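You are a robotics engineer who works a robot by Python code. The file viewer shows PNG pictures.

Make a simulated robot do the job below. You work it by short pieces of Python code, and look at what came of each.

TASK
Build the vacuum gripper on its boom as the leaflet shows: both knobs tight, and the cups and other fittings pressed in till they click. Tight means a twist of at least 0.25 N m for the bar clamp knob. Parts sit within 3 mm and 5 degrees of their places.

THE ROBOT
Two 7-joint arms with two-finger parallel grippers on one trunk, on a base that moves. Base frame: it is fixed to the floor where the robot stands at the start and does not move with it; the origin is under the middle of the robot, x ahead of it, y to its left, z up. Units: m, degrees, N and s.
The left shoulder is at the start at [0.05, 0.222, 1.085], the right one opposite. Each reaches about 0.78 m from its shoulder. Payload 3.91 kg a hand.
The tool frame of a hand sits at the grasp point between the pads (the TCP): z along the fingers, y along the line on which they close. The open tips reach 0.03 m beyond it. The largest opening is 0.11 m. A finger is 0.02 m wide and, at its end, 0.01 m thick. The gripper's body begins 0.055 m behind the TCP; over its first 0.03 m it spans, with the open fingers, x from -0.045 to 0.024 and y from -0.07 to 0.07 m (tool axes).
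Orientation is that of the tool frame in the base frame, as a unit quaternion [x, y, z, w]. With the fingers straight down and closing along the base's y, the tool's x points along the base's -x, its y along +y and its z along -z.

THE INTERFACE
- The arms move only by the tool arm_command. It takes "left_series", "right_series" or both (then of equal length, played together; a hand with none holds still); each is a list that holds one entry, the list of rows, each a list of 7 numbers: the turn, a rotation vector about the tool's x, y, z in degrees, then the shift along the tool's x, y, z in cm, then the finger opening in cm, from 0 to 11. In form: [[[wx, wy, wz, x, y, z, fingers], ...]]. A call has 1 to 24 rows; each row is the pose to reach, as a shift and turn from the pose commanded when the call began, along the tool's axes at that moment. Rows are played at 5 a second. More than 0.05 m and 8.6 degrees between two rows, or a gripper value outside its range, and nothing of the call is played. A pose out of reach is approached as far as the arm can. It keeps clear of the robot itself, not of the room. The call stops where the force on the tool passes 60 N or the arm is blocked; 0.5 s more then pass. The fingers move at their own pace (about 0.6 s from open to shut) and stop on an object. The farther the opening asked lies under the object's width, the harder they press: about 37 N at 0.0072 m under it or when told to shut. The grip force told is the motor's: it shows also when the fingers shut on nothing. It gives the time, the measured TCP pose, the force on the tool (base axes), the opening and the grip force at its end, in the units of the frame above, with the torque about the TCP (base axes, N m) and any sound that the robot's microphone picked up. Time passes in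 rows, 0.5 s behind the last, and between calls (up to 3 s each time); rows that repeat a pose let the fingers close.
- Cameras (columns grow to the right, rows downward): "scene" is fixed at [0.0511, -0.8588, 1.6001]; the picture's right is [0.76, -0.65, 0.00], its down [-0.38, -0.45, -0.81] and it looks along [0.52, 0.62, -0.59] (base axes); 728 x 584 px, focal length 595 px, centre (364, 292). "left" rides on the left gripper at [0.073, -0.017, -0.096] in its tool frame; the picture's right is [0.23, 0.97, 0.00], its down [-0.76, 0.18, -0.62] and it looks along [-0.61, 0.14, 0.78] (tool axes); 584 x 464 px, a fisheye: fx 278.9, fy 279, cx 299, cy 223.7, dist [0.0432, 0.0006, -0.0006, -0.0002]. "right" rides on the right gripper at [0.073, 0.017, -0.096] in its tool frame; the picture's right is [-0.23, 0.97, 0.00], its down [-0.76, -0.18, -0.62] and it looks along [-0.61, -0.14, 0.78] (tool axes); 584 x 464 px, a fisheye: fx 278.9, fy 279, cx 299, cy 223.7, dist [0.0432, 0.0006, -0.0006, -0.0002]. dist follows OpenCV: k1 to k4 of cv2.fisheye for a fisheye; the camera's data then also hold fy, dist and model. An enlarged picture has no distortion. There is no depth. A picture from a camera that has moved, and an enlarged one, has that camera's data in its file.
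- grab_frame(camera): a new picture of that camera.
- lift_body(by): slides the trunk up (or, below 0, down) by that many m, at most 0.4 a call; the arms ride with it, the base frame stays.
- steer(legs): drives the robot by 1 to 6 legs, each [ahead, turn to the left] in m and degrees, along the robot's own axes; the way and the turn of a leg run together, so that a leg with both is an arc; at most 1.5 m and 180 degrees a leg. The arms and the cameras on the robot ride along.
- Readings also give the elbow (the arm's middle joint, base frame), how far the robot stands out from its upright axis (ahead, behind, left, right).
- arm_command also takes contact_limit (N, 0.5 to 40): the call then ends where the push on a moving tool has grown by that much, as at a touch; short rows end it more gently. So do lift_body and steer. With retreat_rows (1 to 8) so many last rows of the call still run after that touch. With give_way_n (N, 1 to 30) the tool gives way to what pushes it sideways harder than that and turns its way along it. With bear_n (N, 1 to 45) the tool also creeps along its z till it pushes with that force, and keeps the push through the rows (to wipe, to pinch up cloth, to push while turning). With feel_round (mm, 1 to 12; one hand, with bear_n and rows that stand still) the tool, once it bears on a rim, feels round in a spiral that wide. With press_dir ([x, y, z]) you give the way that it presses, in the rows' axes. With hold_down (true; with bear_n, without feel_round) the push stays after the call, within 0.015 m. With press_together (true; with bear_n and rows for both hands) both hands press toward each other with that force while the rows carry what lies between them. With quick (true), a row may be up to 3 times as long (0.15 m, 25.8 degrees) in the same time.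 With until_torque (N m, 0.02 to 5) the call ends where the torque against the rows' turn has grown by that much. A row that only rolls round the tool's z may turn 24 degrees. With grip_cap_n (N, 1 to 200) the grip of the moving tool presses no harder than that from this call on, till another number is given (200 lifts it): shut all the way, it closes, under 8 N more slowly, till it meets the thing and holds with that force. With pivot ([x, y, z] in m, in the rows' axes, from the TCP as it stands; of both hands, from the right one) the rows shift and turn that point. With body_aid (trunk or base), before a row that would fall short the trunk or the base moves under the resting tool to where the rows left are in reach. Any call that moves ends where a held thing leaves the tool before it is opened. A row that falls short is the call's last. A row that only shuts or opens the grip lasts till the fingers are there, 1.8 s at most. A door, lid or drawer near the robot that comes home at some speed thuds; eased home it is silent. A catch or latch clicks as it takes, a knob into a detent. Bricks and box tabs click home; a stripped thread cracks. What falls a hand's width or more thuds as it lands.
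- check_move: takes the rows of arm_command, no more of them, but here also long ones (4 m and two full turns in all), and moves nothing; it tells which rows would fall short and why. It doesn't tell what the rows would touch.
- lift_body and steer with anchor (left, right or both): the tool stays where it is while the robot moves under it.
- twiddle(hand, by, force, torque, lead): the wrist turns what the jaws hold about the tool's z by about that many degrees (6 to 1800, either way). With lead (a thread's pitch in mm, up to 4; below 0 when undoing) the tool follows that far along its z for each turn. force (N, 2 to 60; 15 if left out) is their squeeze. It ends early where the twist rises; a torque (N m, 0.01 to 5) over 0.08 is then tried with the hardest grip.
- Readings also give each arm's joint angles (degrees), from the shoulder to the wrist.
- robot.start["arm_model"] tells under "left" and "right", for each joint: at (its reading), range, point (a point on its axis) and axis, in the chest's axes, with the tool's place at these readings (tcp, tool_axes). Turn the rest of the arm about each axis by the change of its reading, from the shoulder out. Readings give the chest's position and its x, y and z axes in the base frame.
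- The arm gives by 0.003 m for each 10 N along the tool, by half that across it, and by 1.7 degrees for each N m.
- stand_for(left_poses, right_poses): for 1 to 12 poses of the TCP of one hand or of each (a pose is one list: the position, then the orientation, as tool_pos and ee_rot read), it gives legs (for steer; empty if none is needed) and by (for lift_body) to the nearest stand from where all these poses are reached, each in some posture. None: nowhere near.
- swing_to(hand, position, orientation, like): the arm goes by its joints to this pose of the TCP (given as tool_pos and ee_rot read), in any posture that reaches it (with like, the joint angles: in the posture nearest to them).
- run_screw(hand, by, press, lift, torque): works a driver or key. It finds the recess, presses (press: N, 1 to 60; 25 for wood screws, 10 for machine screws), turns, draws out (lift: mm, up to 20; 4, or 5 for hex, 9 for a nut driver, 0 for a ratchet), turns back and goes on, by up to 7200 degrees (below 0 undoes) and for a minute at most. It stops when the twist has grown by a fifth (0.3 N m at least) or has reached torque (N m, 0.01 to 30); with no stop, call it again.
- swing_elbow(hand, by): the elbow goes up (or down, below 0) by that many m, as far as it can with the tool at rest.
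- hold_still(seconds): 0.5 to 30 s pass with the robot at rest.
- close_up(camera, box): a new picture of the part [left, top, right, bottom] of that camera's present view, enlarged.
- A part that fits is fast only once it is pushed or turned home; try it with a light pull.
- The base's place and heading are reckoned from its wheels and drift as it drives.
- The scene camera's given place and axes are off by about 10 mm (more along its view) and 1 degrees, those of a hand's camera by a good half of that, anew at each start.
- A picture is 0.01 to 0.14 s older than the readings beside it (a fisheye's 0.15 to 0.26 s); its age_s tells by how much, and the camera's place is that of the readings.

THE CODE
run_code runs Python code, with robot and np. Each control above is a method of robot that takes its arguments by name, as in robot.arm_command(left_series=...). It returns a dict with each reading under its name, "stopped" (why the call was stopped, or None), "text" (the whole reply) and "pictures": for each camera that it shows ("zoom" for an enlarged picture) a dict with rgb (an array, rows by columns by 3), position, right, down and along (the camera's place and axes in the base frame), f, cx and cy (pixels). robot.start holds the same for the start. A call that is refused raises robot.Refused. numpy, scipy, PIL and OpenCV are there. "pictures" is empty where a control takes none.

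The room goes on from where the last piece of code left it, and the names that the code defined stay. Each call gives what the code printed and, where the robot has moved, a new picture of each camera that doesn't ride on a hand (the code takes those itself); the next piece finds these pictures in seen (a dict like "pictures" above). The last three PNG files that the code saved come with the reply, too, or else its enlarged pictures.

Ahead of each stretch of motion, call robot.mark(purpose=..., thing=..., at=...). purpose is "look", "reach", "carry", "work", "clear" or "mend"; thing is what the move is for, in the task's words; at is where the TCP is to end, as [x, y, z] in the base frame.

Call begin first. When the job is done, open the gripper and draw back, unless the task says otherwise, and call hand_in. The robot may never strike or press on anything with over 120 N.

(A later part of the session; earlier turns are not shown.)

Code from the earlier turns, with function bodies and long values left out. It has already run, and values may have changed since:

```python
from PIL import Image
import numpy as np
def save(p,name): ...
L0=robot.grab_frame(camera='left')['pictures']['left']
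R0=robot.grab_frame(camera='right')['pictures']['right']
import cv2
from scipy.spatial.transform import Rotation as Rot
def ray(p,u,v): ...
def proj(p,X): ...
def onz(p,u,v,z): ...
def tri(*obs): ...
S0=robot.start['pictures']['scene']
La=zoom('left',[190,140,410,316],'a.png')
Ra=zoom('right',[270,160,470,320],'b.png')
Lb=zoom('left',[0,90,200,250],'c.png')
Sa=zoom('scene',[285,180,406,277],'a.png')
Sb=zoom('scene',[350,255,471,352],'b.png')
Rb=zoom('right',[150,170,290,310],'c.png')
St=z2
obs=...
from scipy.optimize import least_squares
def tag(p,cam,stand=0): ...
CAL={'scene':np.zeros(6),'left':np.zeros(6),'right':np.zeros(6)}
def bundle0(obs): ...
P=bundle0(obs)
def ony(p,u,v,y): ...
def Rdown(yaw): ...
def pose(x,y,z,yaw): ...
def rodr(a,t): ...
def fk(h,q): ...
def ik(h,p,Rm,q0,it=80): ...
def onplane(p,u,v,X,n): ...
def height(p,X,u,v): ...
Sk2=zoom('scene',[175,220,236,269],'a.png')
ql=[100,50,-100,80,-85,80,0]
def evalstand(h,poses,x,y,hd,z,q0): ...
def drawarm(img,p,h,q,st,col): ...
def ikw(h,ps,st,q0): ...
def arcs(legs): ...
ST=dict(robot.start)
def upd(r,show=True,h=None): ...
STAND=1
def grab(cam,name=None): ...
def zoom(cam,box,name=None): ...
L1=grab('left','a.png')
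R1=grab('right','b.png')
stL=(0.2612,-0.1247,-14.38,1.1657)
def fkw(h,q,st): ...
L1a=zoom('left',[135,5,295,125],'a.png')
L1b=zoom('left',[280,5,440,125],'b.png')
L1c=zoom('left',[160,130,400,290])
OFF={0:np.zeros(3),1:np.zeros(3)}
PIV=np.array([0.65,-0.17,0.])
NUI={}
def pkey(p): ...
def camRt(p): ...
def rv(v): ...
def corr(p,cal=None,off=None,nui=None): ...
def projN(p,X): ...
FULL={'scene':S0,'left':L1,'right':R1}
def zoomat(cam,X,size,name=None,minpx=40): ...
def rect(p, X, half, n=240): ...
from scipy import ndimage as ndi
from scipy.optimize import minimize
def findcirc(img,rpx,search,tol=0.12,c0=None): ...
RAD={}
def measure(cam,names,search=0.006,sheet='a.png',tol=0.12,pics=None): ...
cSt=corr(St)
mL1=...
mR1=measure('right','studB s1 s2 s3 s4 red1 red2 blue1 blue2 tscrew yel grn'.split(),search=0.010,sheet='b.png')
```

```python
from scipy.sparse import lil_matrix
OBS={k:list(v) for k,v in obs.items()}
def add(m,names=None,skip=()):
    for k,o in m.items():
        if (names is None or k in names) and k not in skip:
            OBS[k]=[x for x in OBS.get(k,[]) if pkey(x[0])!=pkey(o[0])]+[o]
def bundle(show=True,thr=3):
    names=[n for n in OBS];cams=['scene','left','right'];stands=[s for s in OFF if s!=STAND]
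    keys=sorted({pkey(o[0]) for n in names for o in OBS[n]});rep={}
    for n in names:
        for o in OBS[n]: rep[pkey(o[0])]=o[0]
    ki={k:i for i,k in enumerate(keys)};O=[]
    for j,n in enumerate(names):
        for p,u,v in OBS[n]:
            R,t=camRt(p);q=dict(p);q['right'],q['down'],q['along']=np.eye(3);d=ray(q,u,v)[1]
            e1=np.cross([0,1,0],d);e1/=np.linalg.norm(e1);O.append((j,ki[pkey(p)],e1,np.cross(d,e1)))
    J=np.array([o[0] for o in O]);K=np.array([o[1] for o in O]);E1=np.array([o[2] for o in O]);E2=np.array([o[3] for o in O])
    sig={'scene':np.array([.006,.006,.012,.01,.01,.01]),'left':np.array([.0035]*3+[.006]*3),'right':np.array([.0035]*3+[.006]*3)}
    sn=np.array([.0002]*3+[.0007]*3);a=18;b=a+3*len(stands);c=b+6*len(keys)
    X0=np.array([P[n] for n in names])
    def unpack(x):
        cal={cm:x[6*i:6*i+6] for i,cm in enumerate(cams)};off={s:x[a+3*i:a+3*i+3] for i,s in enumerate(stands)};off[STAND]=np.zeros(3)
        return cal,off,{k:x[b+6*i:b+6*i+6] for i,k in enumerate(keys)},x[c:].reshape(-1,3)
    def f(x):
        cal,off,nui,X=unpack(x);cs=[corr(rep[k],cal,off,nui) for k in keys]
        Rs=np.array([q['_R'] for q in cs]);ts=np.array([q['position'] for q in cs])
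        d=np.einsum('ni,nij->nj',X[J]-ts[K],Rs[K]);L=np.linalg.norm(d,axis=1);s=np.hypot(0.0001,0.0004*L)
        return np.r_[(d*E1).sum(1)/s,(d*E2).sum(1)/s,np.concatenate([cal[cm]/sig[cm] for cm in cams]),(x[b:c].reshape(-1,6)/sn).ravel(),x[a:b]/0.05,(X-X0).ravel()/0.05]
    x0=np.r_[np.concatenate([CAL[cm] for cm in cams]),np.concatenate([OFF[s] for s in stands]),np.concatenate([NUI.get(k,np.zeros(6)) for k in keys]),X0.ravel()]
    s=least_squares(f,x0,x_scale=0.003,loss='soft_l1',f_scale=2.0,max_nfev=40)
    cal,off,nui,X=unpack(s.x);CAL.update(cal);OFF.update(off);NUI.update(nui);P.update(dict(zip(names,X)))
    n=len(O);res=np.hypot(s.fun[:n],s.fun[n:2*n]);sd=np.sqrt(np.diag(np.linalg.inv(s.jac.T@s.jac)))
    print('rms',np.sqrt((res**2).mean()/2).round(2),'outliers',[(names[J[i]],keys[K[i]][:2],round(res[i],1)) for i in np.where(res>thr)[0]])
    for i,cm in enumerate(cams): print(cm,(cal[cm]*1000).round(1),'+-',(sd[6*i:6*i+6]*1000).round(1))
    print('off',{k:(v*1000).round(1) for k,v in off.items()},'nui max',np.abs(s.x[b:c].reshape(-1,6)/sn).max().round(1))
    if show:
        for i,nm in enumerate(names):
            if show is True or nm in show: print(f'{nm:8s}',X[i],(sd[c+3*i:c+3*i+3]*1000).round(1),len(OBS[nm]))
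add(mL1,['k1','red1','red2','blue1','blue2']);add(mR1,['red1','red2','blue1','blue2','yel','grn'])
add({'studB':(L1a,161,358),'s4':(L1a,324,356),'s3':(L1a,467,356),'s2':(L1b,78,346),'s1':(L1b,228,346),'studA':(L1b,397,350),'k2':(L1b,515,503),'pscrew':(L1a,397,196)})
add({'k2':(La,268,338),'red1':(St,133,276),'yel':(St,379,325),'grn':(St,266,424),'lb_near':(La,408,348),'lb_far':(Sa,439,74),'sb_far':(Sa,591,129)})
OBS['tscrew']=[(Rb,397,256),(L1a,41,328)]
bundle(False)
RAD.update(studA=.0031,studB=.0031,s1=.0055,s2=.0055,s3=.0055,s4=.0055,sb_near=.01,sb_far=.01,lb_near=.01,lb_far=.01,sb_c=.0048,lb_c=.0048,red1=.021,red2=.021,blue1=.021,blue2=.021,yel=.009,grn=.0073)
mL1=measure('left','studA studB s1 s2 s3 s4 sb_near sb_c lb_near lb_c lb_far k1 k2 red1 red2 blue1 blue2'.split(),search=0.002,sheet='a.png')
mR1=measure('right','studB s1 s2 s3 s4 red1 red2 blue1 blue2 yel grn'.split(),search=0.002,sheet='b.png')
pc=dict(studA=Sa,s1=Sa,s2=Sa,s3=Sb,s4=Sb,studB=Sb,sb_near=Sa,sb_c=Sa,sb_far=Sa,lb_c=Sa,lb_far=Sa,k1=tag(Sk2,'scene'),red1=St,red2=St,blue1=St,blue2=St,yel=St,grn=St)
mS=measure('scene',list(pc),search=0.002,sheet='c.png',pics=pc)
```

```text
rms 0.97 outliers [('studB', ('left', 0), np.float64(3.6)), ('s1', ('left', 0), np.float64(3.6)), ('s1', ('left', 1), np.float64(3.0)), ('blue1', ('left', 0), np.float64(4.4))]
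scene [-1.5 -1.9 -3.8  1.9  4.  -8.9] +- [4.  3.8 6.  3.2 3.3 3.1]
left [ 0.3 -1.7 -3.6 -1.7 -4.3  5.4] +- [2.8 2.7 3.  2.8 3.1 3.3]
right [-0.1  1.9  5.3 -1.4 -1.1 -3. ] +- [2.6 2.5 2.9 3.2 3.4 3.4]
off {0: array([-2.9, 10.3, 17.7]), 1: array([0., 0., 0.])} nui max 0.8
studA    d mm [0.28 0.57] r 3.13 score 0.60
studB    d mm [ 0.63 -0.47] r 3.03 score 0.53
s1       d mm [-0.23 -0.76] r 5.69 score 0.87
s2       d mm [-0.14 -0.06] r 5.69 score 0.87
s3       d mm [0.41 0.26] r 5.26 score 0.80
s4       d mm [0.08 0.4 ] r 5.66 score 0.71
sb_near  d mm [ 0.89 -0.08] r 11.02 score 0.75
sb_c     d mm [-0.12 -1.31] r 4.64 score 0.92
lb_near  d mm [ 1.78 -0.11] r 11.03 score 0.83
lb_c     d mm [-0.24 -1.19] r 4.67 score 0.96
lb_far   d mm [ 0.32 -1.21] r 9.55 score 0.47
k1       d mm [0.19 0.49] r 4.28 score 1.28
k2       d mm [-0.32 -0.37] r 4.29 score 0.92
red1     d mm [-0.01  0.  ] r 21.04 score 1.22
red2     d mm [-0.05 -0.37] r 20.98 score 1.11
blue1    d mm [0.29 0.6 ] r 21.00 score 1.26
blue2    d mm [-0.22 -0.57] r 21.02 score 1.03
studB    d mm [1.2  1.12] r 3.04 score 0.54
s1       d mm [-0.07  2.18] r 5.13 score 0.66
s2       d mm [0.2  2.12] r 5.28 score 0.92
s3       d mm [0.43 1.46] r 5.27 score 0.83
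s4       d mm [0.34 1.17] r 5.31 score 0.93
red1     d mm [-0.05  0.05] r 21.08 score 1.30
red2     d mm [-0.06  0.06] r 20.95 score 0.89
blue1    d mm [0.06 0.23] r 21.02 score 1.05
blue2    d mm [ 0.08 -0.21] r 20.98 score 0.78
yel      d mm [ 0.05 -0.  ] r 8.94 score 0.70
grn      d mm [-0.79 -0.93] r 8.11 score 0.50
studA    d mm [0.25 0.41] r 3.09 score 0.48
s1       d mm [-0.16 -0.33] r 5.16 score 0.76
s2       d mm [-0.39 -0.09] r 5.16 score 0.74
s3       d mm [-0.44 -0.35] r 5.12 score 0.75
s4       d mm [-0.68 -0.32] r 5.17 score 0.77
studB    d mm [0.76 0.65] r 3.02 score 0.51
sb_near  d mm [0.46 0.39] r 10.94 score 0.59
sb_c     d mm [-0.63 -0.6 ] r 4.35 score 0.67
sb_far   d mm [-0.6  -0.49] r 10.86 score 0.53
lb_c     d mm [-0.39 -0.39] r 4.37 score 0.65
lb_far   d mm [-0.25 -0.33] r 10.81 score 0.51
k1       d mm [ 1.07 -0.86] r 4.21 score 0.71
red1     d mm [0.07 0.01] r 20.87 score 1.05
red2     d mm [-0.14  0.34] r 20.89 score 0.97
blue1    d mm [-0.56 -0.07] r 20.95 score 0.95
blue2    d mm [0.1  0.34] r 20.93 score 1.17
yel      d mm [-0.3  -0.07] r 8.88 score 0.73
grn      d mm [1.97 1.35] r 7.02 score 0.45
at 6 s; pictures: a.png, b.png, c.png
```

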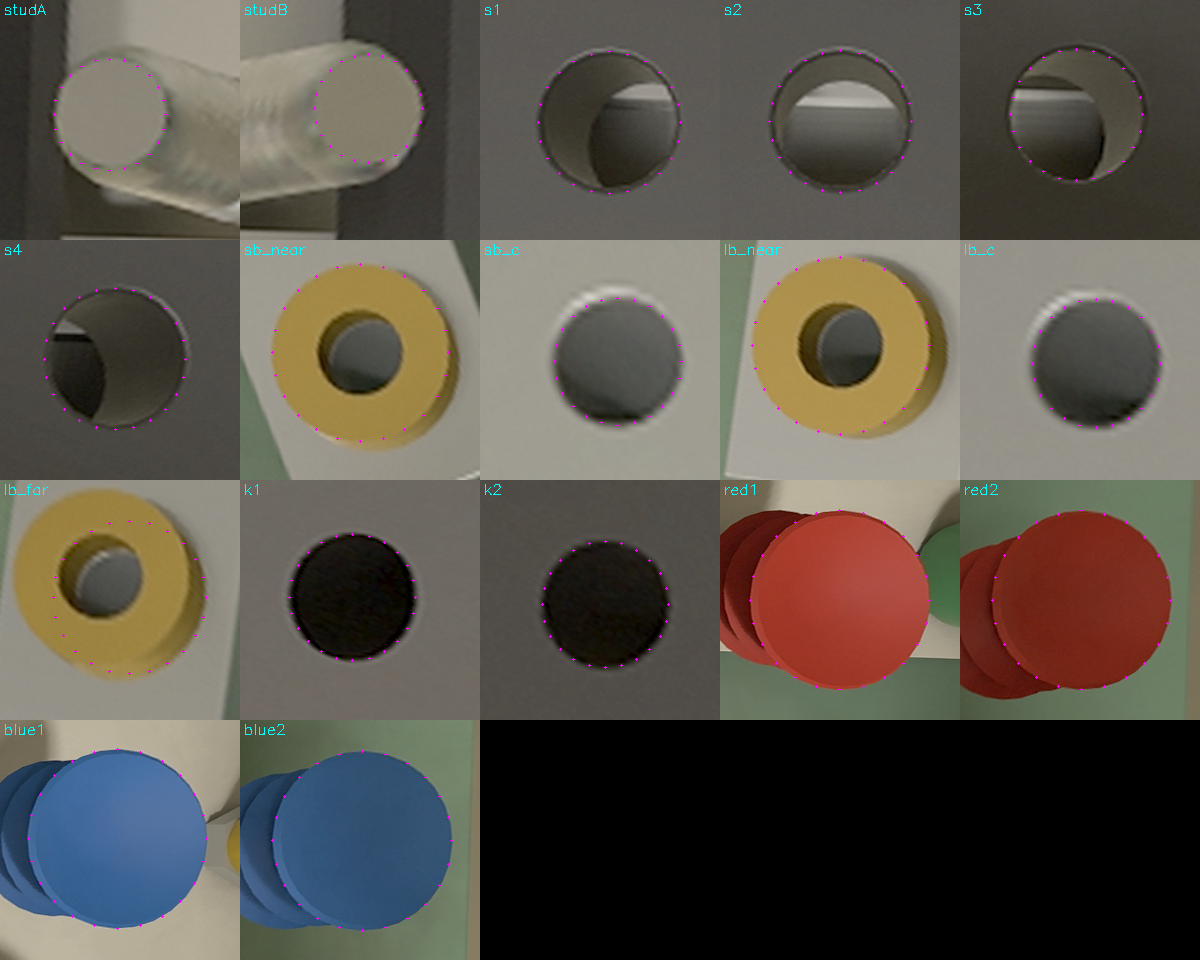

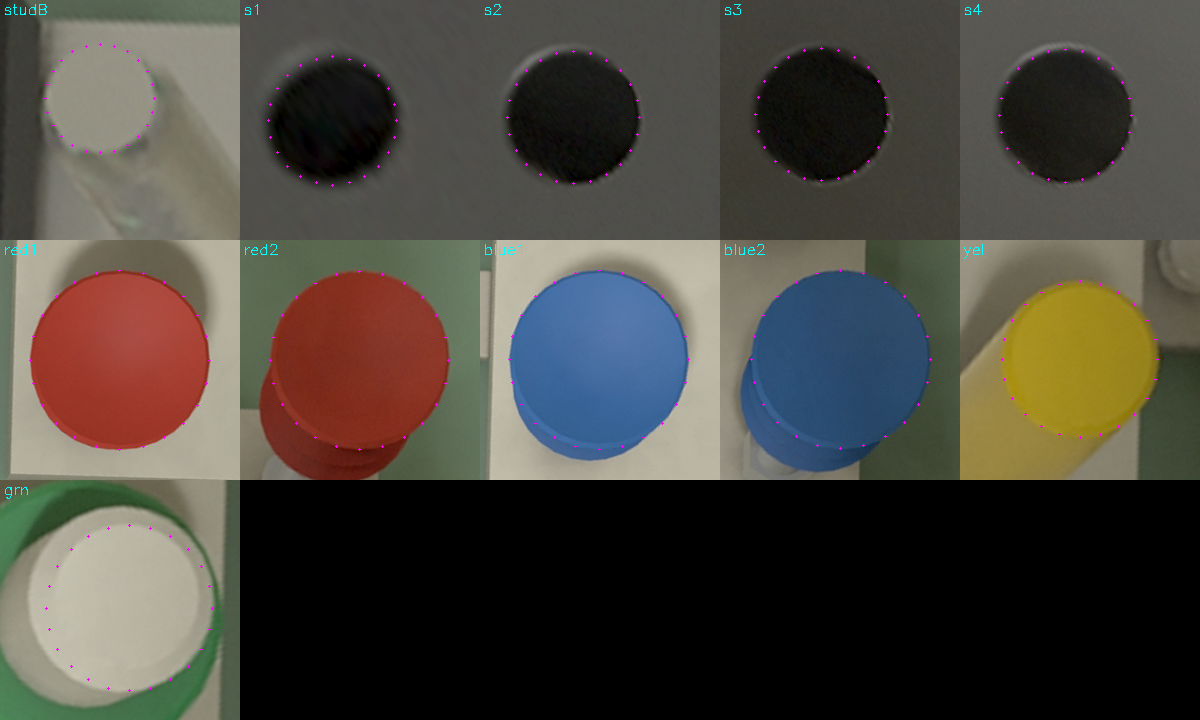

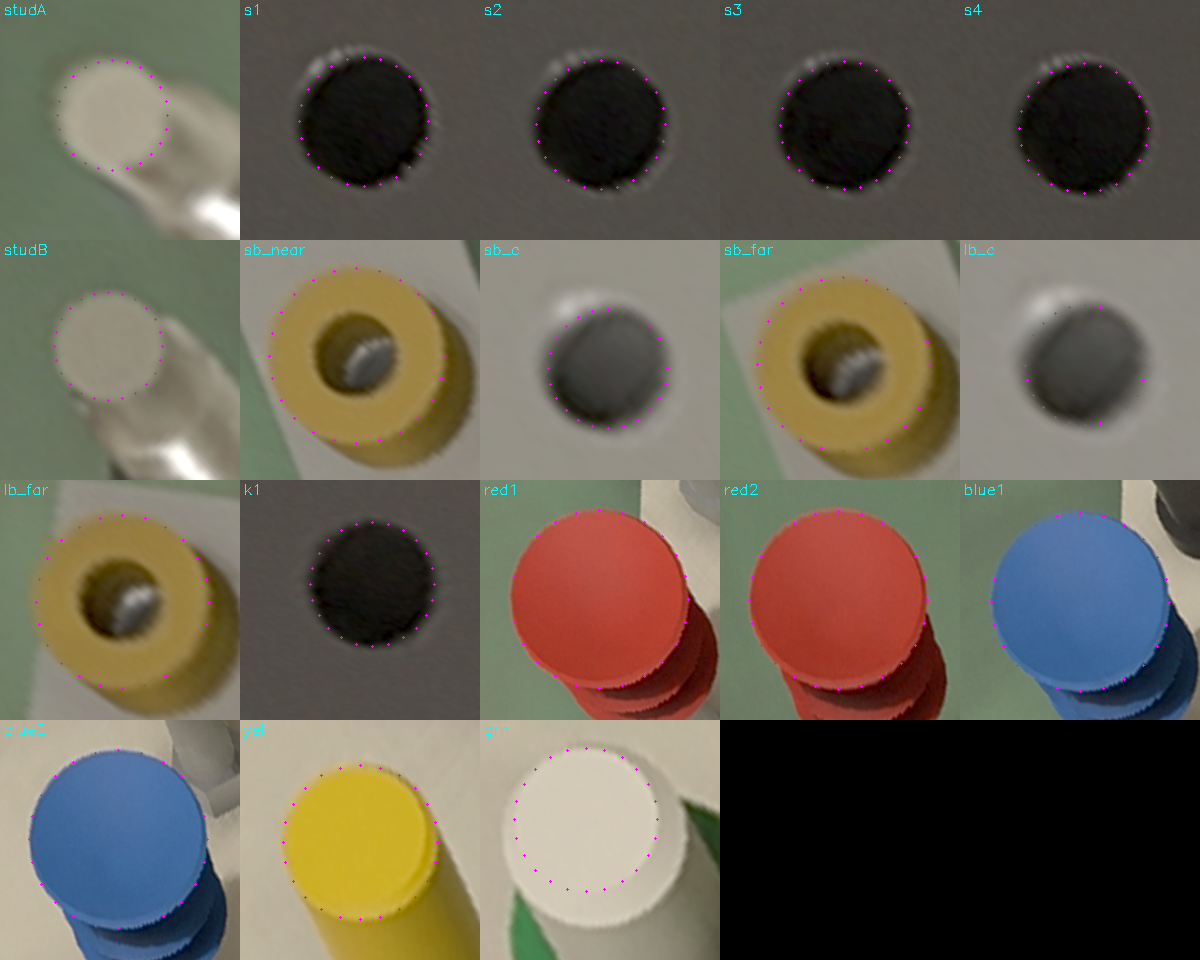

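```python
add(mL1,skip=['lb_far']);add(mR1,skip=['grn']);add(mS,skip=['grn'])
for k in OBS: OBS[k]=[o for o in OBS[k] if o[0] is not Lb or k.startswith('pin')]
RAD.update(sb_near=.011,sb_far=.011,lb_near=.011,lb_far=.011,grn=.009)
bundle()
def hd(a,b): d=P[b]-P[a];return np.degrees(np.arctan2(d[1],d[0]))
print(hd('lb_near','lb_c'),hd('sb_near','sb_c'),hd('studB','studA')-90)
ps=pose(0.58,-0.59,1.07,180);q,e,m,el=ikw('right',ps,stL,ql)
robot.mark(purpose='reach',thing='cups on the tray',at=ps[:3])
r=upd(robot.swing_to(hand='right',position=ps[:3],orientation=ps[3:],like=list(np.degrees(q))),h='right')
yl=hd('lb_near','lb_c');g=P['lb_c']-0.04*np.array([np.cos(np.radians(yl)),np.sin(np.radians(yl)),0])
ps=pose(g[0],g[1],0.98,180+yl);q,e,m,el=ikw('left',ps,stL,ql)
robot.mark(purpose='reach',thing='long bar',at=[g[0],g[1],0.897])
r=upd(robot.swing_to(hand='left',position=ps[:3],orientation=ps[3:],like=list(np.degrees(q))),h='left')
L2=grab('left','a.png');R2=grab('right','b.png')
```

```text
rms 0.61 outliers [('studB', ('right', 0), np.float64(3.8))]
scene [  2.1  -2.3 -10.9   0.9   0.8  -6.7] +- [3.9 3.8 6.  3.2 3.2 3. ]
left [ 1.9 -0.4 -3.8  0.4 -3.3  5.5] +- [2.9 2.6 3.  2.9 3.  3.2]
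right [-0.3 -0.1  4.9 -4.1 -1.3 -1.7] +- [2.6 2.4 2.9 2.7 3.3 3.3]
off {0: array([-3. , 12. , 15.6]), 1: array([0., 0., 0.])} nui max 1.1
studA    [0.6584 0.0237 1.0172] [3.2 4.  3.7] 3
studB    [ 0.6471 -0.3403  1.0178] [2.8 2.6 3.7] 4
s1       [ 0.6559 -0.0525  1.0032] [3.1 3.7 3.7] 3
s2       [ 0.6538 -0.1232  1.0033] [3.  3.3 3.7] 4
s3       [ 0.6517 -0.1941  1.0039] [2.9 3.  3.7] 4
s4       [ 0.6495 -0.2645  1.0035] [2.9 2.8 3.7] 4
sb_near  [0.8532 0.138  0.8824] [4.1 5.  4.6] 3
sb_c     [0.9212 0.1654 0.879 ] [4.4 5.3 4.8] 3
lb_c     [0.8587 0.292  0.8786] [4.4 6.  4.7] 3
k1       [0.5296 0.3008 0.8822] [3.7 6.  4.3] 3
pin1     [ 0.6763 -0.5228  0.9616] [3.  2.7 4.2] 3
pin2     [ 0.7467 -0.5254  0.9621] [3.2 2.8 4.2] 3
tscrew   [ 0.6419 -0.4877  0.8669] [3.1 2.7 4.7] 2
pscrew   [ 0.5842 -0.2427  0.8779] [3.  3.  4.4] 3
blue1    [ 0.606  -0.521   0.9429] [3.  2.7 4.2] 4
red2     [ 0.7447 -0.6059  0.943 ] [3.3 3.  4.4] 4
blue2    [ 0.6743 -0.6038  0.9424] [3.1 2.9 4.3] 4
red1     [ 0.5354 -0.5188  0.9428] [3.  2.6 4.2] 3
yel      [ 0.6035 -0.6018  0.9359] [3.1 2.8 4.4] 2
grn      [ 0.533  -0.5997  0.9251] [3.1 2.8 4.4] 2
k2       [0.7645 0.1753 0.882 ] [3.8 5.2 4.5] 2
lb_near  [0.7463 0.3074 0.8817] [4.  6.1 4.6] 2
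lb_far   [0.9633 0.2667 0.8879] [28.2 35.  22.5] 1
sb_far   [0.9813 0.1841 0.8879] [29.6 33.4 23.2] 1
-7.816401196857722 21.96957419444932 -1.7721071061224336
t: 10.3
right_tool_pos: [0.5802, -0.5898, 1.0694]
right_ee_rot: [1.0, 0.0, 0.001, -0.001]
right_wrist_force: [-0.6, 0.1, 0.4]
right_ft_torque: [0.02, -0.01, -0.04]
right_finger_gap: 0.11
right_grasp_force: 0.0
right_joint angles: [117.6, 68.4, -106.8, 97.7, -78.8, 97.3, 14.1]
right_elbow: [0.2986, -0.6427, 1.2178]
robot x, y, heading: [0.2623, -0.1249, -14.5]
chest position: [0.2613, -0.125, 1.1654]
t: 13.5
left_tool_pos: [0.8195, 0.2972, 0.9796]
left_ee_rot: [0.998, -0.069, 0.001, 0.002]
left_wrist_force: [-0.7, -0.1, -0.6]
left_ft_torque: [-0.01, -0.03, 0.0]
left_finger_gap: 0.1099
left_grasp_force: 0.2
left_joint angles: [96.7, 73.9, -98.3, 69.1, -87.5, 88.9, 1.5]
left_elbow: [0.5297, 0.3278, 1.1736]
robot x, y, heading: [0.2623, -0.1249, -14.5]
chest position: [0.2608, -0.1239, 1.1649]
at 14 s; pictures: scene, a.png, b.png
```

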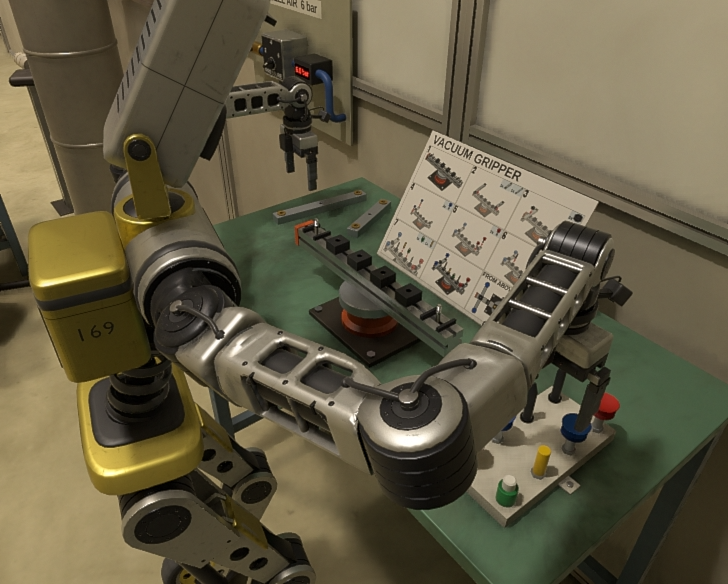

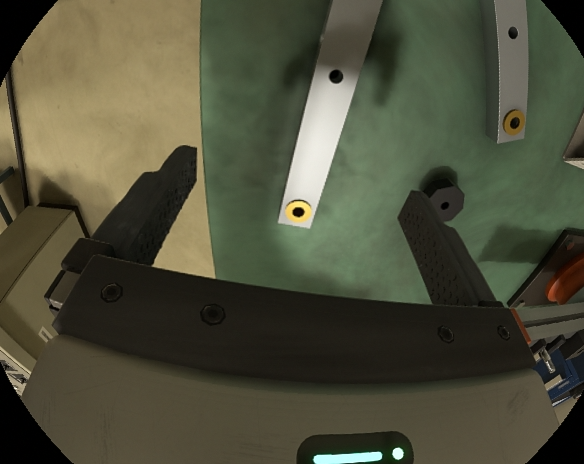

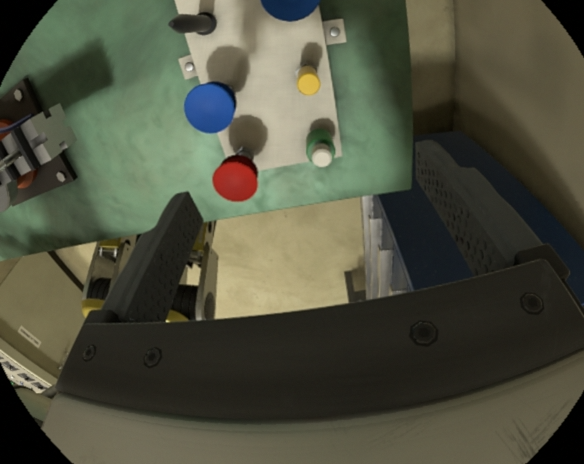

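```python
P['lb_far']=2*P['lb_c']-P['lb_near'];P['lb_far'][2]=P['lb_near'][2]
P['sb_far']=2*P['sb_c']-P['sb_near'];P['sb_far'][2]=P['sb_near'][2]
mL2=measure('left','lb_c lb_near sb_c sb_near k2'.split(),search=0.008,sheet='a.png')
mR2=measure('right','red1 blue1 yel grn tscrew'.split(),search=0.008,sheet='b.png')
mS2=measure('scene','lb_near lb_c lb_far'.split(),search=0.003,sheet='c.png')
mx=measure('left',['lb_far'],search=0.003,sheet=None,pics={'lb_far':L1})
```

```text
lb_c     d mm [-1.13  4.26] r 4.77 score 0.25
lb_near  d mm [ 3.55 -1.96] r 9.95 score 0.25
sb_c     d mm [-4.3 -6. ] r 4.41 score 0.20
sb_near  d mm [2.64 4.91] r 9.66 score 0.21
k2       d mm [-8.22  7.51] r 4.33 score 0.19
red1     d mm [ 3.59 -1.25] r 21.42 score 1.31
blue1    d mm [ 4.75 -1.12] r 21.40 score 1.17
yel      d mm [ 4.79 -2.29] r 9.14 score 1.30
grn      d mm [ 3.52 -2.16] r 9.21 score 1.10
tscrew   d mm [ 6.02 -0.49] r 4.59 score 0.97
lb_near  d mm [0.79 0.72] r 11.06 score 0.66
lb_c     d mm [ 0.2  -0.02] r 4.58 score 0.69
lb_far   d mm [ 0.01 -0.12] r 11.08 score 0.60
lb_far   d mm [-5.41 -5.49] r 10.06 score 0.31
at 14 s; pictures: a.png, b.png, c.png
```

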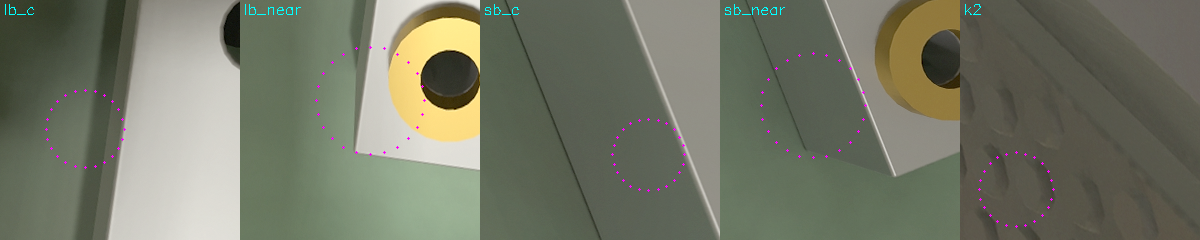

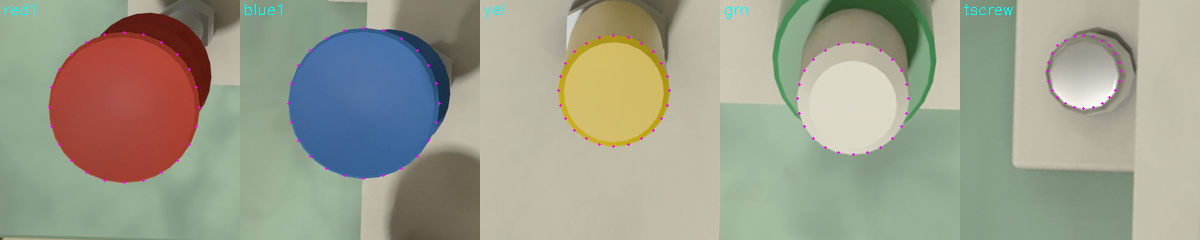

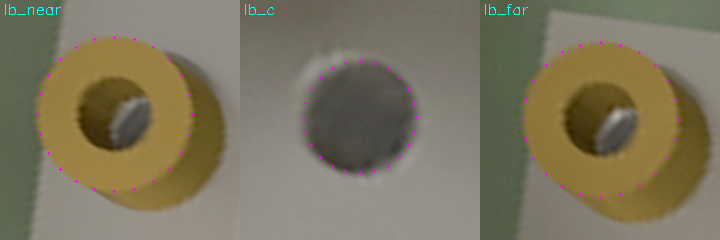

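```python
add({'lb_c':(L2,335.5,76),'lb_near':(L2,298.5,211.5),'sb_c':(L2,512.5,32.5),'sb_near':(L2,514.5,123),'k2':(L2,444.5,205.5)})
add(mR2,['red1','blue1','yel']);add(mS2)
bundle(False)
mL2=measure('left','lb_c lb_near sb_c sb_near k2'.split(),search=0.003,sheet='a.png')
add(mL2);bundle()
```

```text
rms 0.6 outliers [('studB', ('right', 0), np.float64(3.9))]
scene [-1.6 -0.6 -5.5  4.5  7.8 -3.8] +- [1.6 2.7 1.9 1.9 1.5 1.6]
left [-3.7  2.5 -1.3 -3.6 -7.2 12. ] +- [0.7 1.7 2.2 1.6 1.3 1.1]
right [-1.   1.1  7.3 -8.5 -3.4  6.1] +- [0.7 1.7 2.1 2.  1.7 1.2]
off {0: array([ 0.1, 10.9, 15.6]), 1: array([0., 0., 0.])} nui max 1.5
lb_c     d mm [-0.34 -0.75] r 4.76 score 1.20
lb_near  d mm [-0.81 -0.16] r 11.10 score 1.25
sb_c     d mm [ 0.01 -0.61] r 4.73 score 1.16
sb_near  d mm [ 0.04 -0.5 ] r 11.06 score 0.90
k2       d mm [-0.41 -0.67] r 4.33 score 1.35
rms 0.62 outliers [('studB', ('right', 0), np.float64(3.9))]
scene [-1.4  0.3 -6.   5.8  7.6 -3.5] +- [1.6 2.7 1.9 1.9 1.6 1.6]
left [-4.1  2.7 -1.9 -4.2 -6.3 12.6] +- [0.7 1.7 2.2 1.6 1.4 1.1]
right [-1.4  1.1  7.  -8.7 -2.6  6.9] +- [0.7 1.7 2.1 2.  1.7 1.3]
off {0: array([ 0.3, 11. , 15.5]), 1: array([0., 0., 0.])} nui max 1.7
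studA    [0.6645 0.0167 1.0222] [0.3 0.3 2.7] 3
studB    [ 0.6506 -0.3439  1.0214] [0.3 0.3 2.7] 4
s1       [ 0.6615 -0.0586  1.0077] [0.3 0.4 2.7] 3
s2       [ 0.6589 -0.1287  1.0077] [0.3 0.3 2.7] 4
s3       [ 0.6563 -0.199   1.0081] [0.3 0.3 2.7] 4
s4       [ 0.6536 -0.2688  1.0075] [0.3 0.3 2.7] 4
sb_near  [0.859  0.1289 0.8897] [0.5 0.4 2.8] 4
sb_c     [0.9264 0.1556 0.8867] [0.5 0.5 2.8] 4
lb_c     [0.8652 0.2809 0.8869] [0.5 0.5 2.8] 4
k1       [0.5396 0.2925 0.8888] [0.4 0.6 2.8] 3
pin1     [ 0.6786 -0.5251  0.9652] [0.6 0.4 2.7] 3
pin2     [ 0.7484 -0.5281  0.966 ] [0.6 0.4 2.7] 3
tscrew   [ 0.6451 -0.4896  0.8715] [0.5 0.5 2.7] 2
pscrew   [ 0.5896 -0.2463  0.8827] [0.4 0.4 2.7] 3
blue1    [ 0.609  -0.5227  0.9463] [0.4 0.3 2.7] 5
red2     [ 0.7459 -0.608   0.9469] [0.5 0.4 2.7] 4
blue2    [ 0.6761 -0.6054  0.946 ] [0.5 0.4 2.7] 4
red1     [ 0.5388 -0.52    0.9463] [0.4 0.3 2.7] 4
yel      [ 0.6059 -0.6029  0.9392] [0.4 0.3 2.7] 3
grn      [ 0.5359 -0.6002  0.9282] [0.5 0.4 2.7] 2
k2       [0.7712 0.1664 0.8893] [0.4 0.4 2.8] 3
lb_near  [0.7538 0.2973 0.8897] [0.5 0.5 2.8] 4
lb_far   [0.9815 0.271  0.8863] [28.4 34.8 22.2] 1
sb_far   [0.9985 0.1873 0.8865] [29.8 33.2 22.8] 1
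at 14 s; pictures: a.png
```

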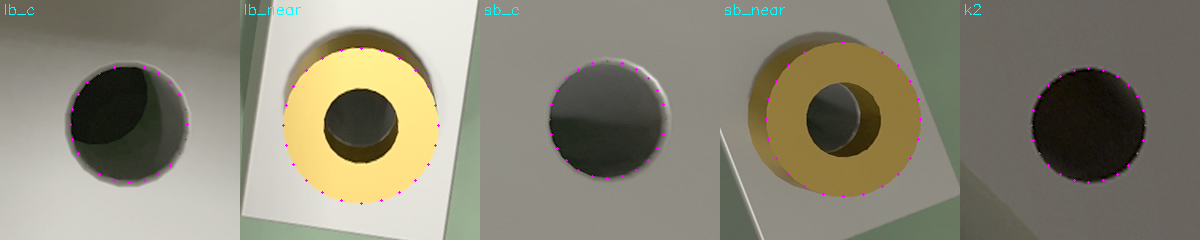

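```python
def tool(h): return np.array(ST[h+'_tool_pos']),Rot.from_quat(ST[h+'_ee_rot']).as_matrix()
def mark(p,pts,col=(255,0,255)):
    im=np.clip((p['rgb']/255.)**0.65*270,0,255).astype(np.uint8).copy();c=corr(p)
    for X in pts:
        u=proj(c,X)
        if np.all(np.abs(u)<5000): cv2.drawMarker(im,(int(round(u[0])),int(round(u[1]))),col,cv2.MARKER_CROSS,9,1)
    return im
FT={}
for h,fn in (('left','a.png'),('right','b.png')):
    t,R=tool(h);ims=[]
    for s in (-1,1):
        p=zoomat(h,t+R@[0,s*0.055,0.022],0.02);FT[h,s]=p
        ims.append(mark(p,[t+R@[a,s*0.055,z] for a in (-.01,0,.01) for z in (0.03,0.02,0.01)]))
    Image.fromarray(np.hstack(ims)).save(fn)
```

```text
at 14 s; pictures: a.png, b.png
```

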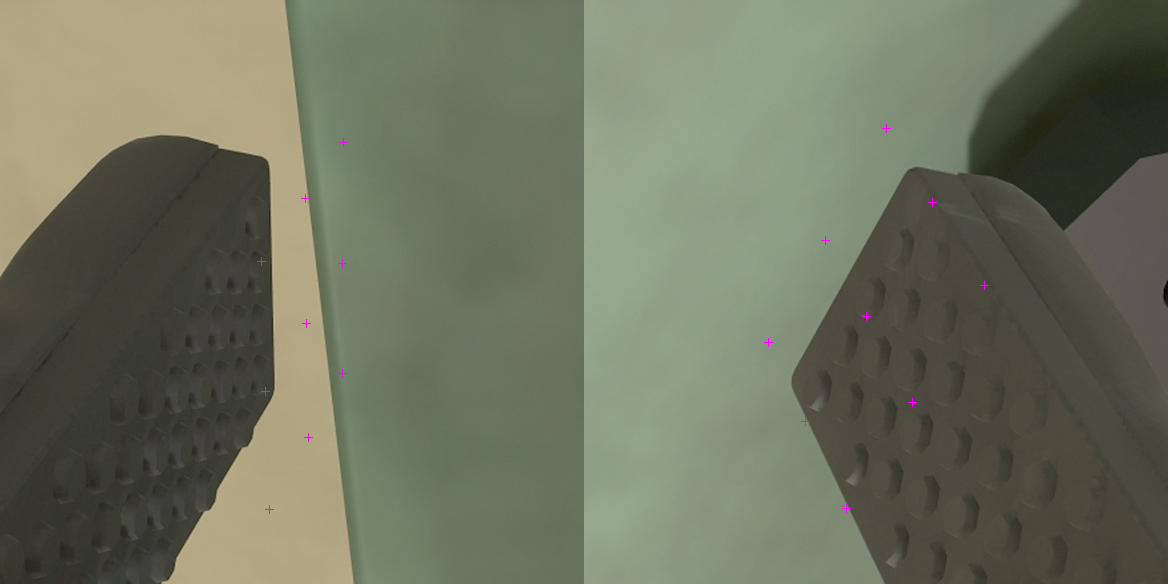

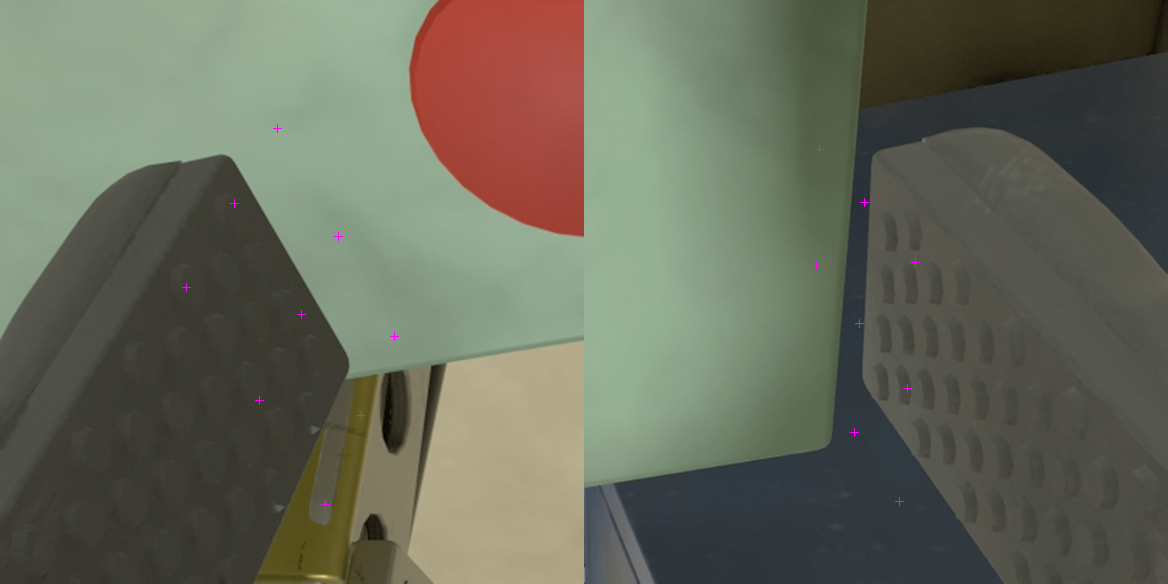

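```python
def ontool(p,u,v,z):
    t=p['tcp'];R=Rot.from_quat(p['quat']).as_matrix();o,d=ray(corr(p),u,v);o=R.T@(o-t);d=R.T@d
    return o+d*(z-o[2])/d[2]
CR={'left':[(-1,270,157),(-1,275,395),(1,912-584,165),(1,790-584,382)],'right':[(-1,229,153),(-1,351,366),(1,872-584,152),(1,862-584,382)]}
for h in CR:
    for z in (0.022,0.026,0.03):
        print(h,z,[list((ontool(FT[h,s],u,v,z)[:2]*1000).round(1).tolist()) for s,u,v in CR[h]])
t,R=tool('left');p=zoomat('scene',t,0.1);Image.fromarray(mark(p,[t+R@[a,s*0.055,0.03] for a in (-.01,.01) for s in (-1,1)])).save('a.png')
t,R=tool('right');p=zoomat('scene',t,0.08);Image.fromarray(mark(p,[t+R@[a,s*0.055,0.03] for a in (-.01,.01) for s in (-1,1)])).save('b.png')
```

```text
left 0.022 [[11.6, -57.9], [-8.0, -58.0], [11.5, 53.4], [-8.1, 53.5]]
left 0.026 [[9.6, -59.1], [-10.7, -59.2], [9.5, 55.9], [-10.7, 56.0]]
left 0.03 [[7.7, -60.3], [-13.3, -60.4], [7.5, 58.4], [-13.3, 58.4]]
right 0.022 [[12.8, -54.6], [-6.7, -54.8], [12.7, 56.1], [-6.7, 56.2]]
right 0.026 [[10.8, -57.1], [-9.4, -57.3], [10.8, 57.6], [-9.4, 57.6]]
right 0.03 [[8.9, -59.5], [-12.0, -59.8], [8.8, 59.0], [-12.1, 59.1]]
at 14 s; pictures: a.png, b.png
```

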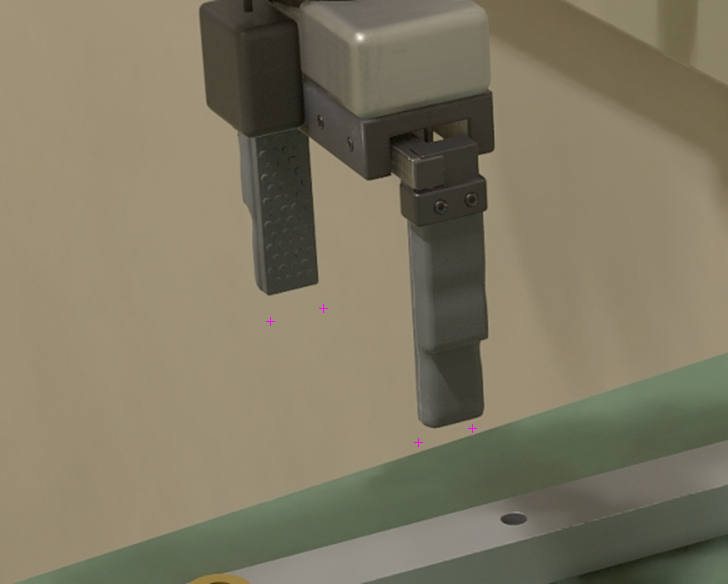

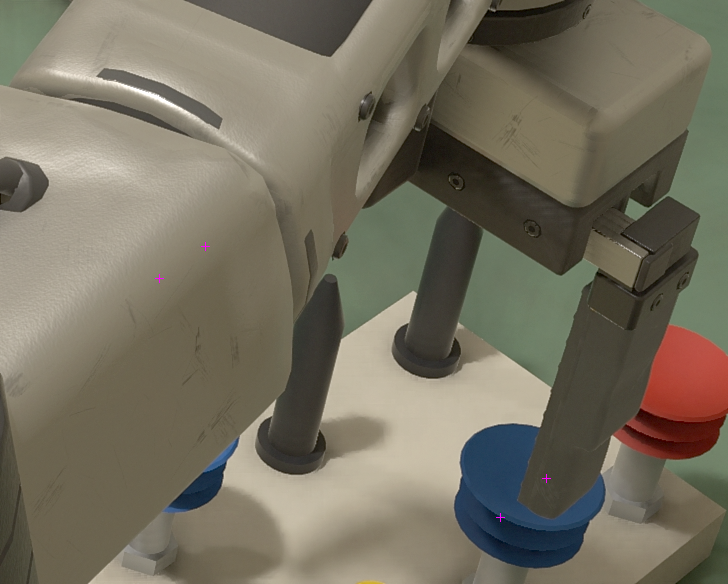

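```python
TIP=np.array([0.010,0.0555,0.026])
TC=[]
for h in CR:
    for i,(s,u,v) in enumerate(CR[h]):
        p=FT[h,s];Rt=Rot.from_quat(p['quat']).as_matrix();R,t=camRt(p);q=dict(p);q['right'],q['down'],q['along']=np.eye(3)
        TC.append((h,np.array([1 if i%2==0 else -1,s,1]),ray(q,u,v)[1]))
# nominal mount: mean over the pictures taken
def mount(ps):
    Rs=[];ts=[]
    for p in ps:
        Rt=Rot.from_quat(p['quat']).as_matrix();R,t=camRt(p);Rs.append(Rt.T@R);ts.append(Rt.T@(t-p['tcp']))
    print(np.array(ts)*1000,Rot.from_matrix(Rs).as_euler('ZYX',degrees=True))
    return Rot.from_matrix(Rs).mean().as_matrix(),np.mean(ts,0)
for p,h in ((L0,'left'),(R0,'right')): p['tcp']=np.array(robot.start[h+'_tool_pos']);p['quat']=np.array(robot.start[h+'_ee_rot'])
MNT={'left':mount([L0,L1,L2]),'right':mount([R0,R1,R2])}
def bundle(show=True,thr=3,sn=np.array([.0005]*3+[.0015]*3)):
    names=[n for n in OBS];cams=['scene','left','right'];stands=[s for s in OFF if s!=STAND]
    keys=sorted({pkey(o[0]) for n in names for o in OBS[n]});rep={}
    for n in names:
        for o in OBS[n]: rep[pkey(o[0])]=o[0]
    ki={k:i for i,k in enumerate(keys)};O=[]
    for j,n in enumerate(names):
        for p,u,v in OBS[n]:
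            R,t=camRt(p);q=dict(p);q['right'],q['down'],q['along']=np.eye(3);d=ray(q,u,v)[1]
            e1=np.cross([0,1,0],d);e1/=np.linalg.norm(e1);O.append((j,ki[pkey(p)],e1,np.cross(d,e1)))
    J=np.array([o[0] for o in O]);K=np.array([o[1] for o in O]);E1=np.array([o[2] for o in O]);E2=np.array([o[3] for o in O])
    sig={'scene':np.array([.006,.006,.012,.01,.01,.01]),'left':np.array([.0035]*3+[.007]*3),'right':np.array([.0035]*3+[.007]*3)}
    a=21;b=a+3*len(stands);c=b+6*len(keys)
    X0=np.array([P[n] for n in names])
    def unpack(x):
        cal={cm:x[6*i:6*i+6] for i,cm in enumerate(cams)};off={s:x[a+3*i:a+3*i+3] for i,s in enumerate(stands)};off[STAND]=np.zeros(3)
        return cal,off,{k:x[b+6*i:b+6*i+6] for i,k in enumerate(keys)},x[c:].reshape(-1,3)
    def ftip(x,cal):
        r=[]
        for h,sg,d in TC:
            R,t=MNT[h];t=t+R@cal[h][:3];dd=R@rv(cal[h][3:])@d;T=sg*x[18:21]
            r+=list(((t+dd*(T[2]-t[2])/dd[2])-T)[:2]/0.0003)
        return np.r_[r,(x[18:21]-[0.010,0.0555,0.027])/[.0005,.001,.002]]
    def f(x):
        cal,off,nui,X=unpack(x);cs=[corr(rep[k],cal,off,nui) for k in keys]
        Rs=np.array([q['_R'] for q in cs]);ts=np.array([q['position'] for q in cs])
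        d=np.einsum('ni,nij->nj',X[J]-ts[K],Rs[K]);L=np.linalg.norm(d,axis=1);s=np.hypot(0.0001,0.0003*L)
        return np.r_[(d*E1).sum(1)/s,(d*E2).sum(1)/s,np.concatenate([cal[cm]/sig[cm] for cm in cams]),(x[b:c].reshape(-1,6)/sn).ravel(),x[a:b]/0.05,(X-X0).ravel()/0.05,ftip(x,cal)]
    x0=np.r_[np.concatenate([CAL[cm] for cm in cams]),TIP,np.concatenate([OFF[s] for s in stands]),np.concatenate([NUI.get(k,np.zeros(6)) for k in keys]),X0.ravel()]
    s=least_squares(f,x0,x_scale=0.003,loss='soft_l1',f_scale=2.0,max_nfev=25)
    cal,off,nui,X=unpack(s.x);CAL.update(cal);OFF.update(off);NUI.update(nui);P.update(dict(zip(names,X)));TIP[:]=s.x[18:21]
    n=len(O);res=np.hypot(s.fun[:n],s.fun[n:2*n]);sd=np.sqrt(np.diag(np.linalg.inv(s.jac.T@s.jac)))
    print('rms',np.sqrt((res**2).mean()/2).round(2),'outliers',[(names[J[i]],keys[K[i]][:2],round(float(res[i]),1)) for i in np.where(res>thr)[0]])
    for i,cm in enumerate(cams): print(cm,(cal[cm]*1000).round(1),'+-',(sd[6*i:6*i+6]*1000).round(1))
    print('tip',TIP*1000,'off',{k:(v*1000).round(1) for k,v in off.items()},'nui max',np.abs(s.x[b:c].reshape(-1,6)/sn).max().round(1))
    if show:
        for i,nm in enumerate(names):
            if show is True or nm in show: print(f'{nm:8s}',X[i],(sd[c+3*i:c+3*i+3]*1000).round(1),len(OBS[nm]))
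OBS['studB']=[o for o in OBS['studB'] if o[0] is not Ra]
bundle()
for k,v in NUI.items(): print(k[:2],np.array(k[2:]),(v*1000).round(2))
```

```text
[[ 73.2    -15.9    -94.6   ]
 [ 72.6    -15.598  -96.3   ]
 [ 73.1612 -17.4383 -95.902 ]] [[ 76.7035   0.019  -38.5207]
 [ 76.77    -0.0087 -38.5377]
 [ 76.8739  -0.1252 -38.6539]]
[[ 73.8     16.2118 -94.1326]
 [ 72.3216  17.2208 -95.061 ]
 [ 73.4381  17.5943 -96.1471]] [[103.2055   0.064  -38.5242]
 [103.0938   0.1167 -38.6166]
 [103.0741   0.1025 -38.5031]]
rms 0.59 outliers []
scene [-0.6 -0.6 -5.1  4.2  6.7 -3.4] +- [1.8 2.  1.7 2.  2.1 2.1]
left [-3.7  2.2 -0.3 -2.6 -6.6 12.1] +- [0.3 1.  1.5 1.6 1.4 1.2]
right [-0.6  1.7  8.1 -5.8 -3.9  5.5] +- [0.3 1.  1.4 2.  1.6 1.2]
tip [ 9.9933 56.9025 26.5703] off {0: array([ 0. , 10.6, 14.6]), 1: array([0., 0., 0.])} nui max 1.0
studA    [0.6644 0.0167 1.0208] [0.4 0.4 1.8] 3
studB    [ 0.6507 -0.3439  1.0207] [0.4 0.4 1.8] 3
s1       [ 0.6615 -0.0586  1.0065] [0.4 0.4 1.8] 3
s2       [ 0.6589 -0.1286  1.0063] [0.4 0.4 1.8] 4
s3       [ 0.6563 -0.1989  1.0068] [0.4 0.4 1.8] 4
s4       [ 0.6536 -0.2687  1.0062] [0.4 0.4 1.8] 4
sb_near  [0.8587 0.1286 0.888 ] [0.6 0.5 1.8] 4
sb_c     [0.926  0.1552 0.885 ] [0.7 0.5 1.8] 4
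lb_c     [0.8648 0.2804 0.8852] [0.6 0.5 1.9] 4
k1       [0.5395 0.2921 0.8875] [0.6 0.7 1.8] 3
pin1     [ 0.6785 -0.5252  0.9641] [0.6 0.5 1.8] 3
pin2     [ 0.7483 -0.5282  0.9648] [0.7 0.5 1.9] 3
tscrew   [ 0.6448 -0.4899  0.8702] [0.6 0.5 1.9] 2
pscrew   [ 0.5893 -0.2464  0.8815] [0.5 0.4 1.8] 3
blue1    [ 0.6088 -0.5227  0.9454] [0.5 0.4 1.8] 5
red2     [ 0.7457 -0.6081  0.9458] [0.6 0.5 1.9] 4
blue2    [ 0.6758 -0.6055  0.9451] [0.6 0.5 1.9] 4
red1     [ 0.5386 -0.5201  0.9453] [0.5 0.4 1.8] 4
yel      [ 0.6057 -0.6029  0.9383] [0.5 0.5 1.9] 3
grn      [ 0.5357 -0.6003  0.9274] [0.6 0.5 1.9] 2
k2       [0.771  0.1662 0.8875] [0.6 0.5 1.8] 3
lb_near  [0.7537 0.2968 0.888 ] [0.6 0.5 1.8] 4
lb_far   [0.981  0.2703 0.8845] [28.4 34.7 22.2] 1
sb_far   [0.998  0.1866 0.8848] [29.8 33.1 22.8] 1
('left', 0) [0.3432 0.081  1.3449] [-0.45  0.18 -0.11 -0.17 -0.94 -0.8 ]
('left', 1) [ 0.6134 -0.1318  1.4261] [ 0.17  0.15 -0.31 -0.41  0.4   0.59]
('right', 0) [ 0.2842 -0.2827  1.3277] [ 0.36  0.04 -0.49 -0.48  0.79 -0.44]
('right', 1) [ 0.4665 -0.4673  1.4086] [-0.23  0.08  0.14 -0.14 -0.62  0.44]
('scene', 0) [ 0.0511 -0.8588  1.6001] [-0.   -0.   -0.01  0.09  0.14 -0.08]
('left', 1) [0.8942 0.3048 1.0756] [ 0.08 -0.12  0.42  0.27  0.15  0.24]
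('right', 1) [ 0.6538 -0.6068  1.1658] [-0.23 -0.42  0.3   0.73 -0.5   0.3 ]
at 14 s; pictures: none, as the robot has not moved
```

```python
r=robot.grab_frame(camera='left');print(r['text'],r.keys(),r['pictures']['left']['position'],L2['position'])
from scipy.spatial.transform import Slerp
CMD={}
def RD(yaw): return Rdown(yaw).as_matrix()
def mkrows(h,wps,v=0.04,w=8.0,blend=0.03,acc=0.018,base=None,vend=None):
    """wps: list of (pos,R,opening m). Smooth rows relative to the commanded pose."""
    t0,R0=base if base is not None else CMD[h][:2];g0=CMD[h][2]
    pts=[(t0,R0,g0)]+[(np.array(a,float),b,c) for a,b,c in wps]
    L=[0]
    for a,b in zip(pts[:-1],pts[1:]):
        L.append(L[-1]+max(np.linalg.norm(b[0]-a[0]),np.degrees(Rot.from_matrix(a[1].T@b[1]).magnitude())/w*v,1e-4))
    L=np.array(L);V=np.array([np.r_[np.degrees(Rot.from_matrix(R0.T@p[1]).as_rotvec()),100*R0.T@(p[0]-t0),100*p[2]] for p in pts])
    def at(s):
        for i in range(1,len(L)-1):
            b=min(blend[i-1] if hasattr(blend,'__len__') else blend,0.5*(L[i]-L[i-1]) if i>1 else 0.9*L[1],0.5*(L[i+1]-L[i]) if i<len(L)-2 else 0.9*(L[-1]-L[-2]))
            if abs(s-L[i])<b:
                A=V[i]+(V[i-1]-V[i])*b/(L[i]-L[i-1]);B=V[i]+(V[i+1]-V[i])*b/(L[i+1]-L[i]);u=(s-L[i]+b)/(2*b)
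                return (1-u)**2*A+2*u*(1-u)*V[i]+u*u*B
        return np.array([np.interp(s,L,V[:,k]) for k in range(7)])
    n=1
    while True:
        i=np.arange(n);st=np.minimum(np.minimum((i+0.7)*acc,(n-i-0.4)*acc*0.7),v)
        if st.sum()>=L[-1]: break
        n+=1
    ss=np.cumsum(st)/st.sum()*L[-1]
    return [[float(x) for x in at(s)] for s in ss],pts[-1]
def go(h,wps,v=0.04,w=8.0,blend=0.03,acc=0.018,extra=None,show=True,check=True,**kw):
    rows,end=mkrows(h,wps,v,w,blend,acc)
    for g in (extra or []): rows.append(rows[-1][:6]+[100*g]);end=(end[0],end[1],g)
    assert len(rows)<=24,len(rows)
    if check:
        c=robot.check_move(**{h+'_series':[rows]})
        if check=='only': print(len(rows),c['text']);return c
        if 'short' in c['text'] and not OKTXT(c['text']): print(c['text']);raise RuntimeError('reach')
    r=robot.arm_command(**{h+'_series':[rows]},**kw);upd(r,show,h)
    CMD[h]=end
    if r['stopped'] or any(k in kw for k in ('bear_n','give_way_n')): resync(h,end[2])
    elif show:
        t,R=tool(h);print('rows',len(rows),'err mm',((t-end[0])*1000).round(1),'deg',np.degrees(Rot.from_matrix(R@end[1].T).as_rotvec()).round(2))
    return r
def resync(h,g=None):
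    t,R=tool(h);CMD[h]=(t,R,CMD[h][2] if g is None else g)
CMD['left']=(np.array(ps[:3]),Rot.from_quat(ps[3:]).as_matrix(),0.11)
CMD['right']=(np.array([0.58,-0.59,1.07]),RD(180),0.11)
def dirv(a): return np.array([np.cos(np.radians(a)),np.sin(np.radians(a)),0])
yl=hd('lb_near','lb_c');g=P['lb_c']-0.036*dirv(yl);print(yl,g)
c=go('left',[([g[0],g[1],0.93],RD(180+yl),0.055),([g[0],g[1],0.899],RD(180+yl),0.05)],check='only');print(c.keys())
```

```text
taken dict_keys(['stopped', 'text', 'taken', 'pictures']) [0.8942 0.3048 1.0756] [0.8942 0.3048 1.0756]
-8.402705825283205 [0.8292 0.2857 0.8852]
5 every row is in reach
dict_keys(['stopped', 'text', 'every row is in reach', 'pictures'])
at 14 s; pictures: scene
```

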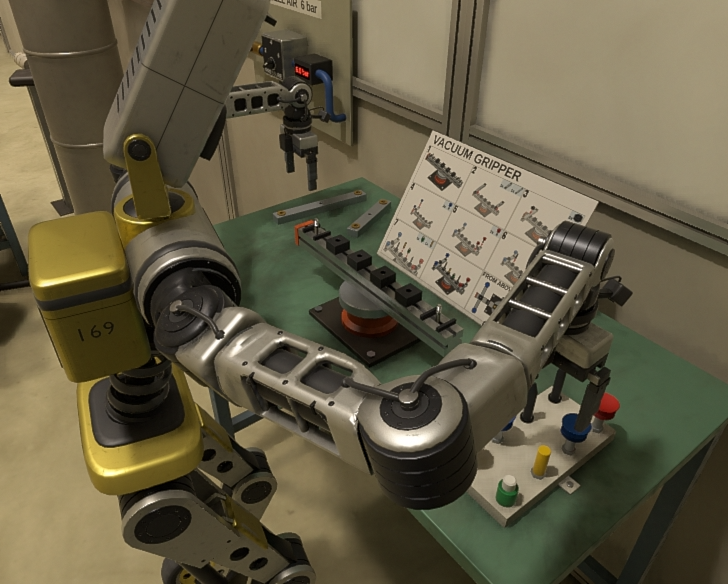

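```python
OKTXT=lambda s:'every row is in reach' in s
g=P['lb_c']-0.034*dirv(yl)
robot.mark(purpose='reach',thing='long bar',at=[g[0],g[1],0.898])
r=go('left',[([g[0],g[1],0.93],RD(180+yl),0.055),([g[0],g[1],0.898],RD(180+yl),0.048)],extra=[0.048,0.018])
mL3=measure('left','lb_c lb_near'.split(),search=0.004,sheet='a.png');save(FULL['left'],'b.png')
p=zoomat('scene',g,0.1,'c.png')
```

```text
t: 15.4
left_tool_pos: [0.8319, 0.2854, 0.8987]
left_ee_rot: [0.997, -0.072, -0.001, 0.0]
left_wrist_force: [-1.1, -1.2, -0.5]
left_mean force: [-0.23, -0.1, 0.3]
left_ft_torque: [-0.06, -0.04, -0.04]
left_finger_gap: 0.0295
left_grasp_force: 36.8
left_joint angles: [85.8, 69.1, -99.9, 64.3, -85.1, 76.9, 0.9]
left_elbow: [0.5496, 0.3112, 1.1541]
left joints allow a turn about the tool's z of: [170.0, -170.0]
robot x, y, heading: [0.2623, -0.1249, -14.5]
chest position: [0.2607, -0.1239, 1.1649]
rows 7 err mm [0.7 0.  0.7] deg [0.01 0.11 0.14]
lb_c     d mm [-1.06  1.03] r 4.65 score 1.10
lb_near  d mm [4.01 0.88] r 9.51 score 0.41
at 15 s; pictures: scene, a.png, b.png, c.png
```

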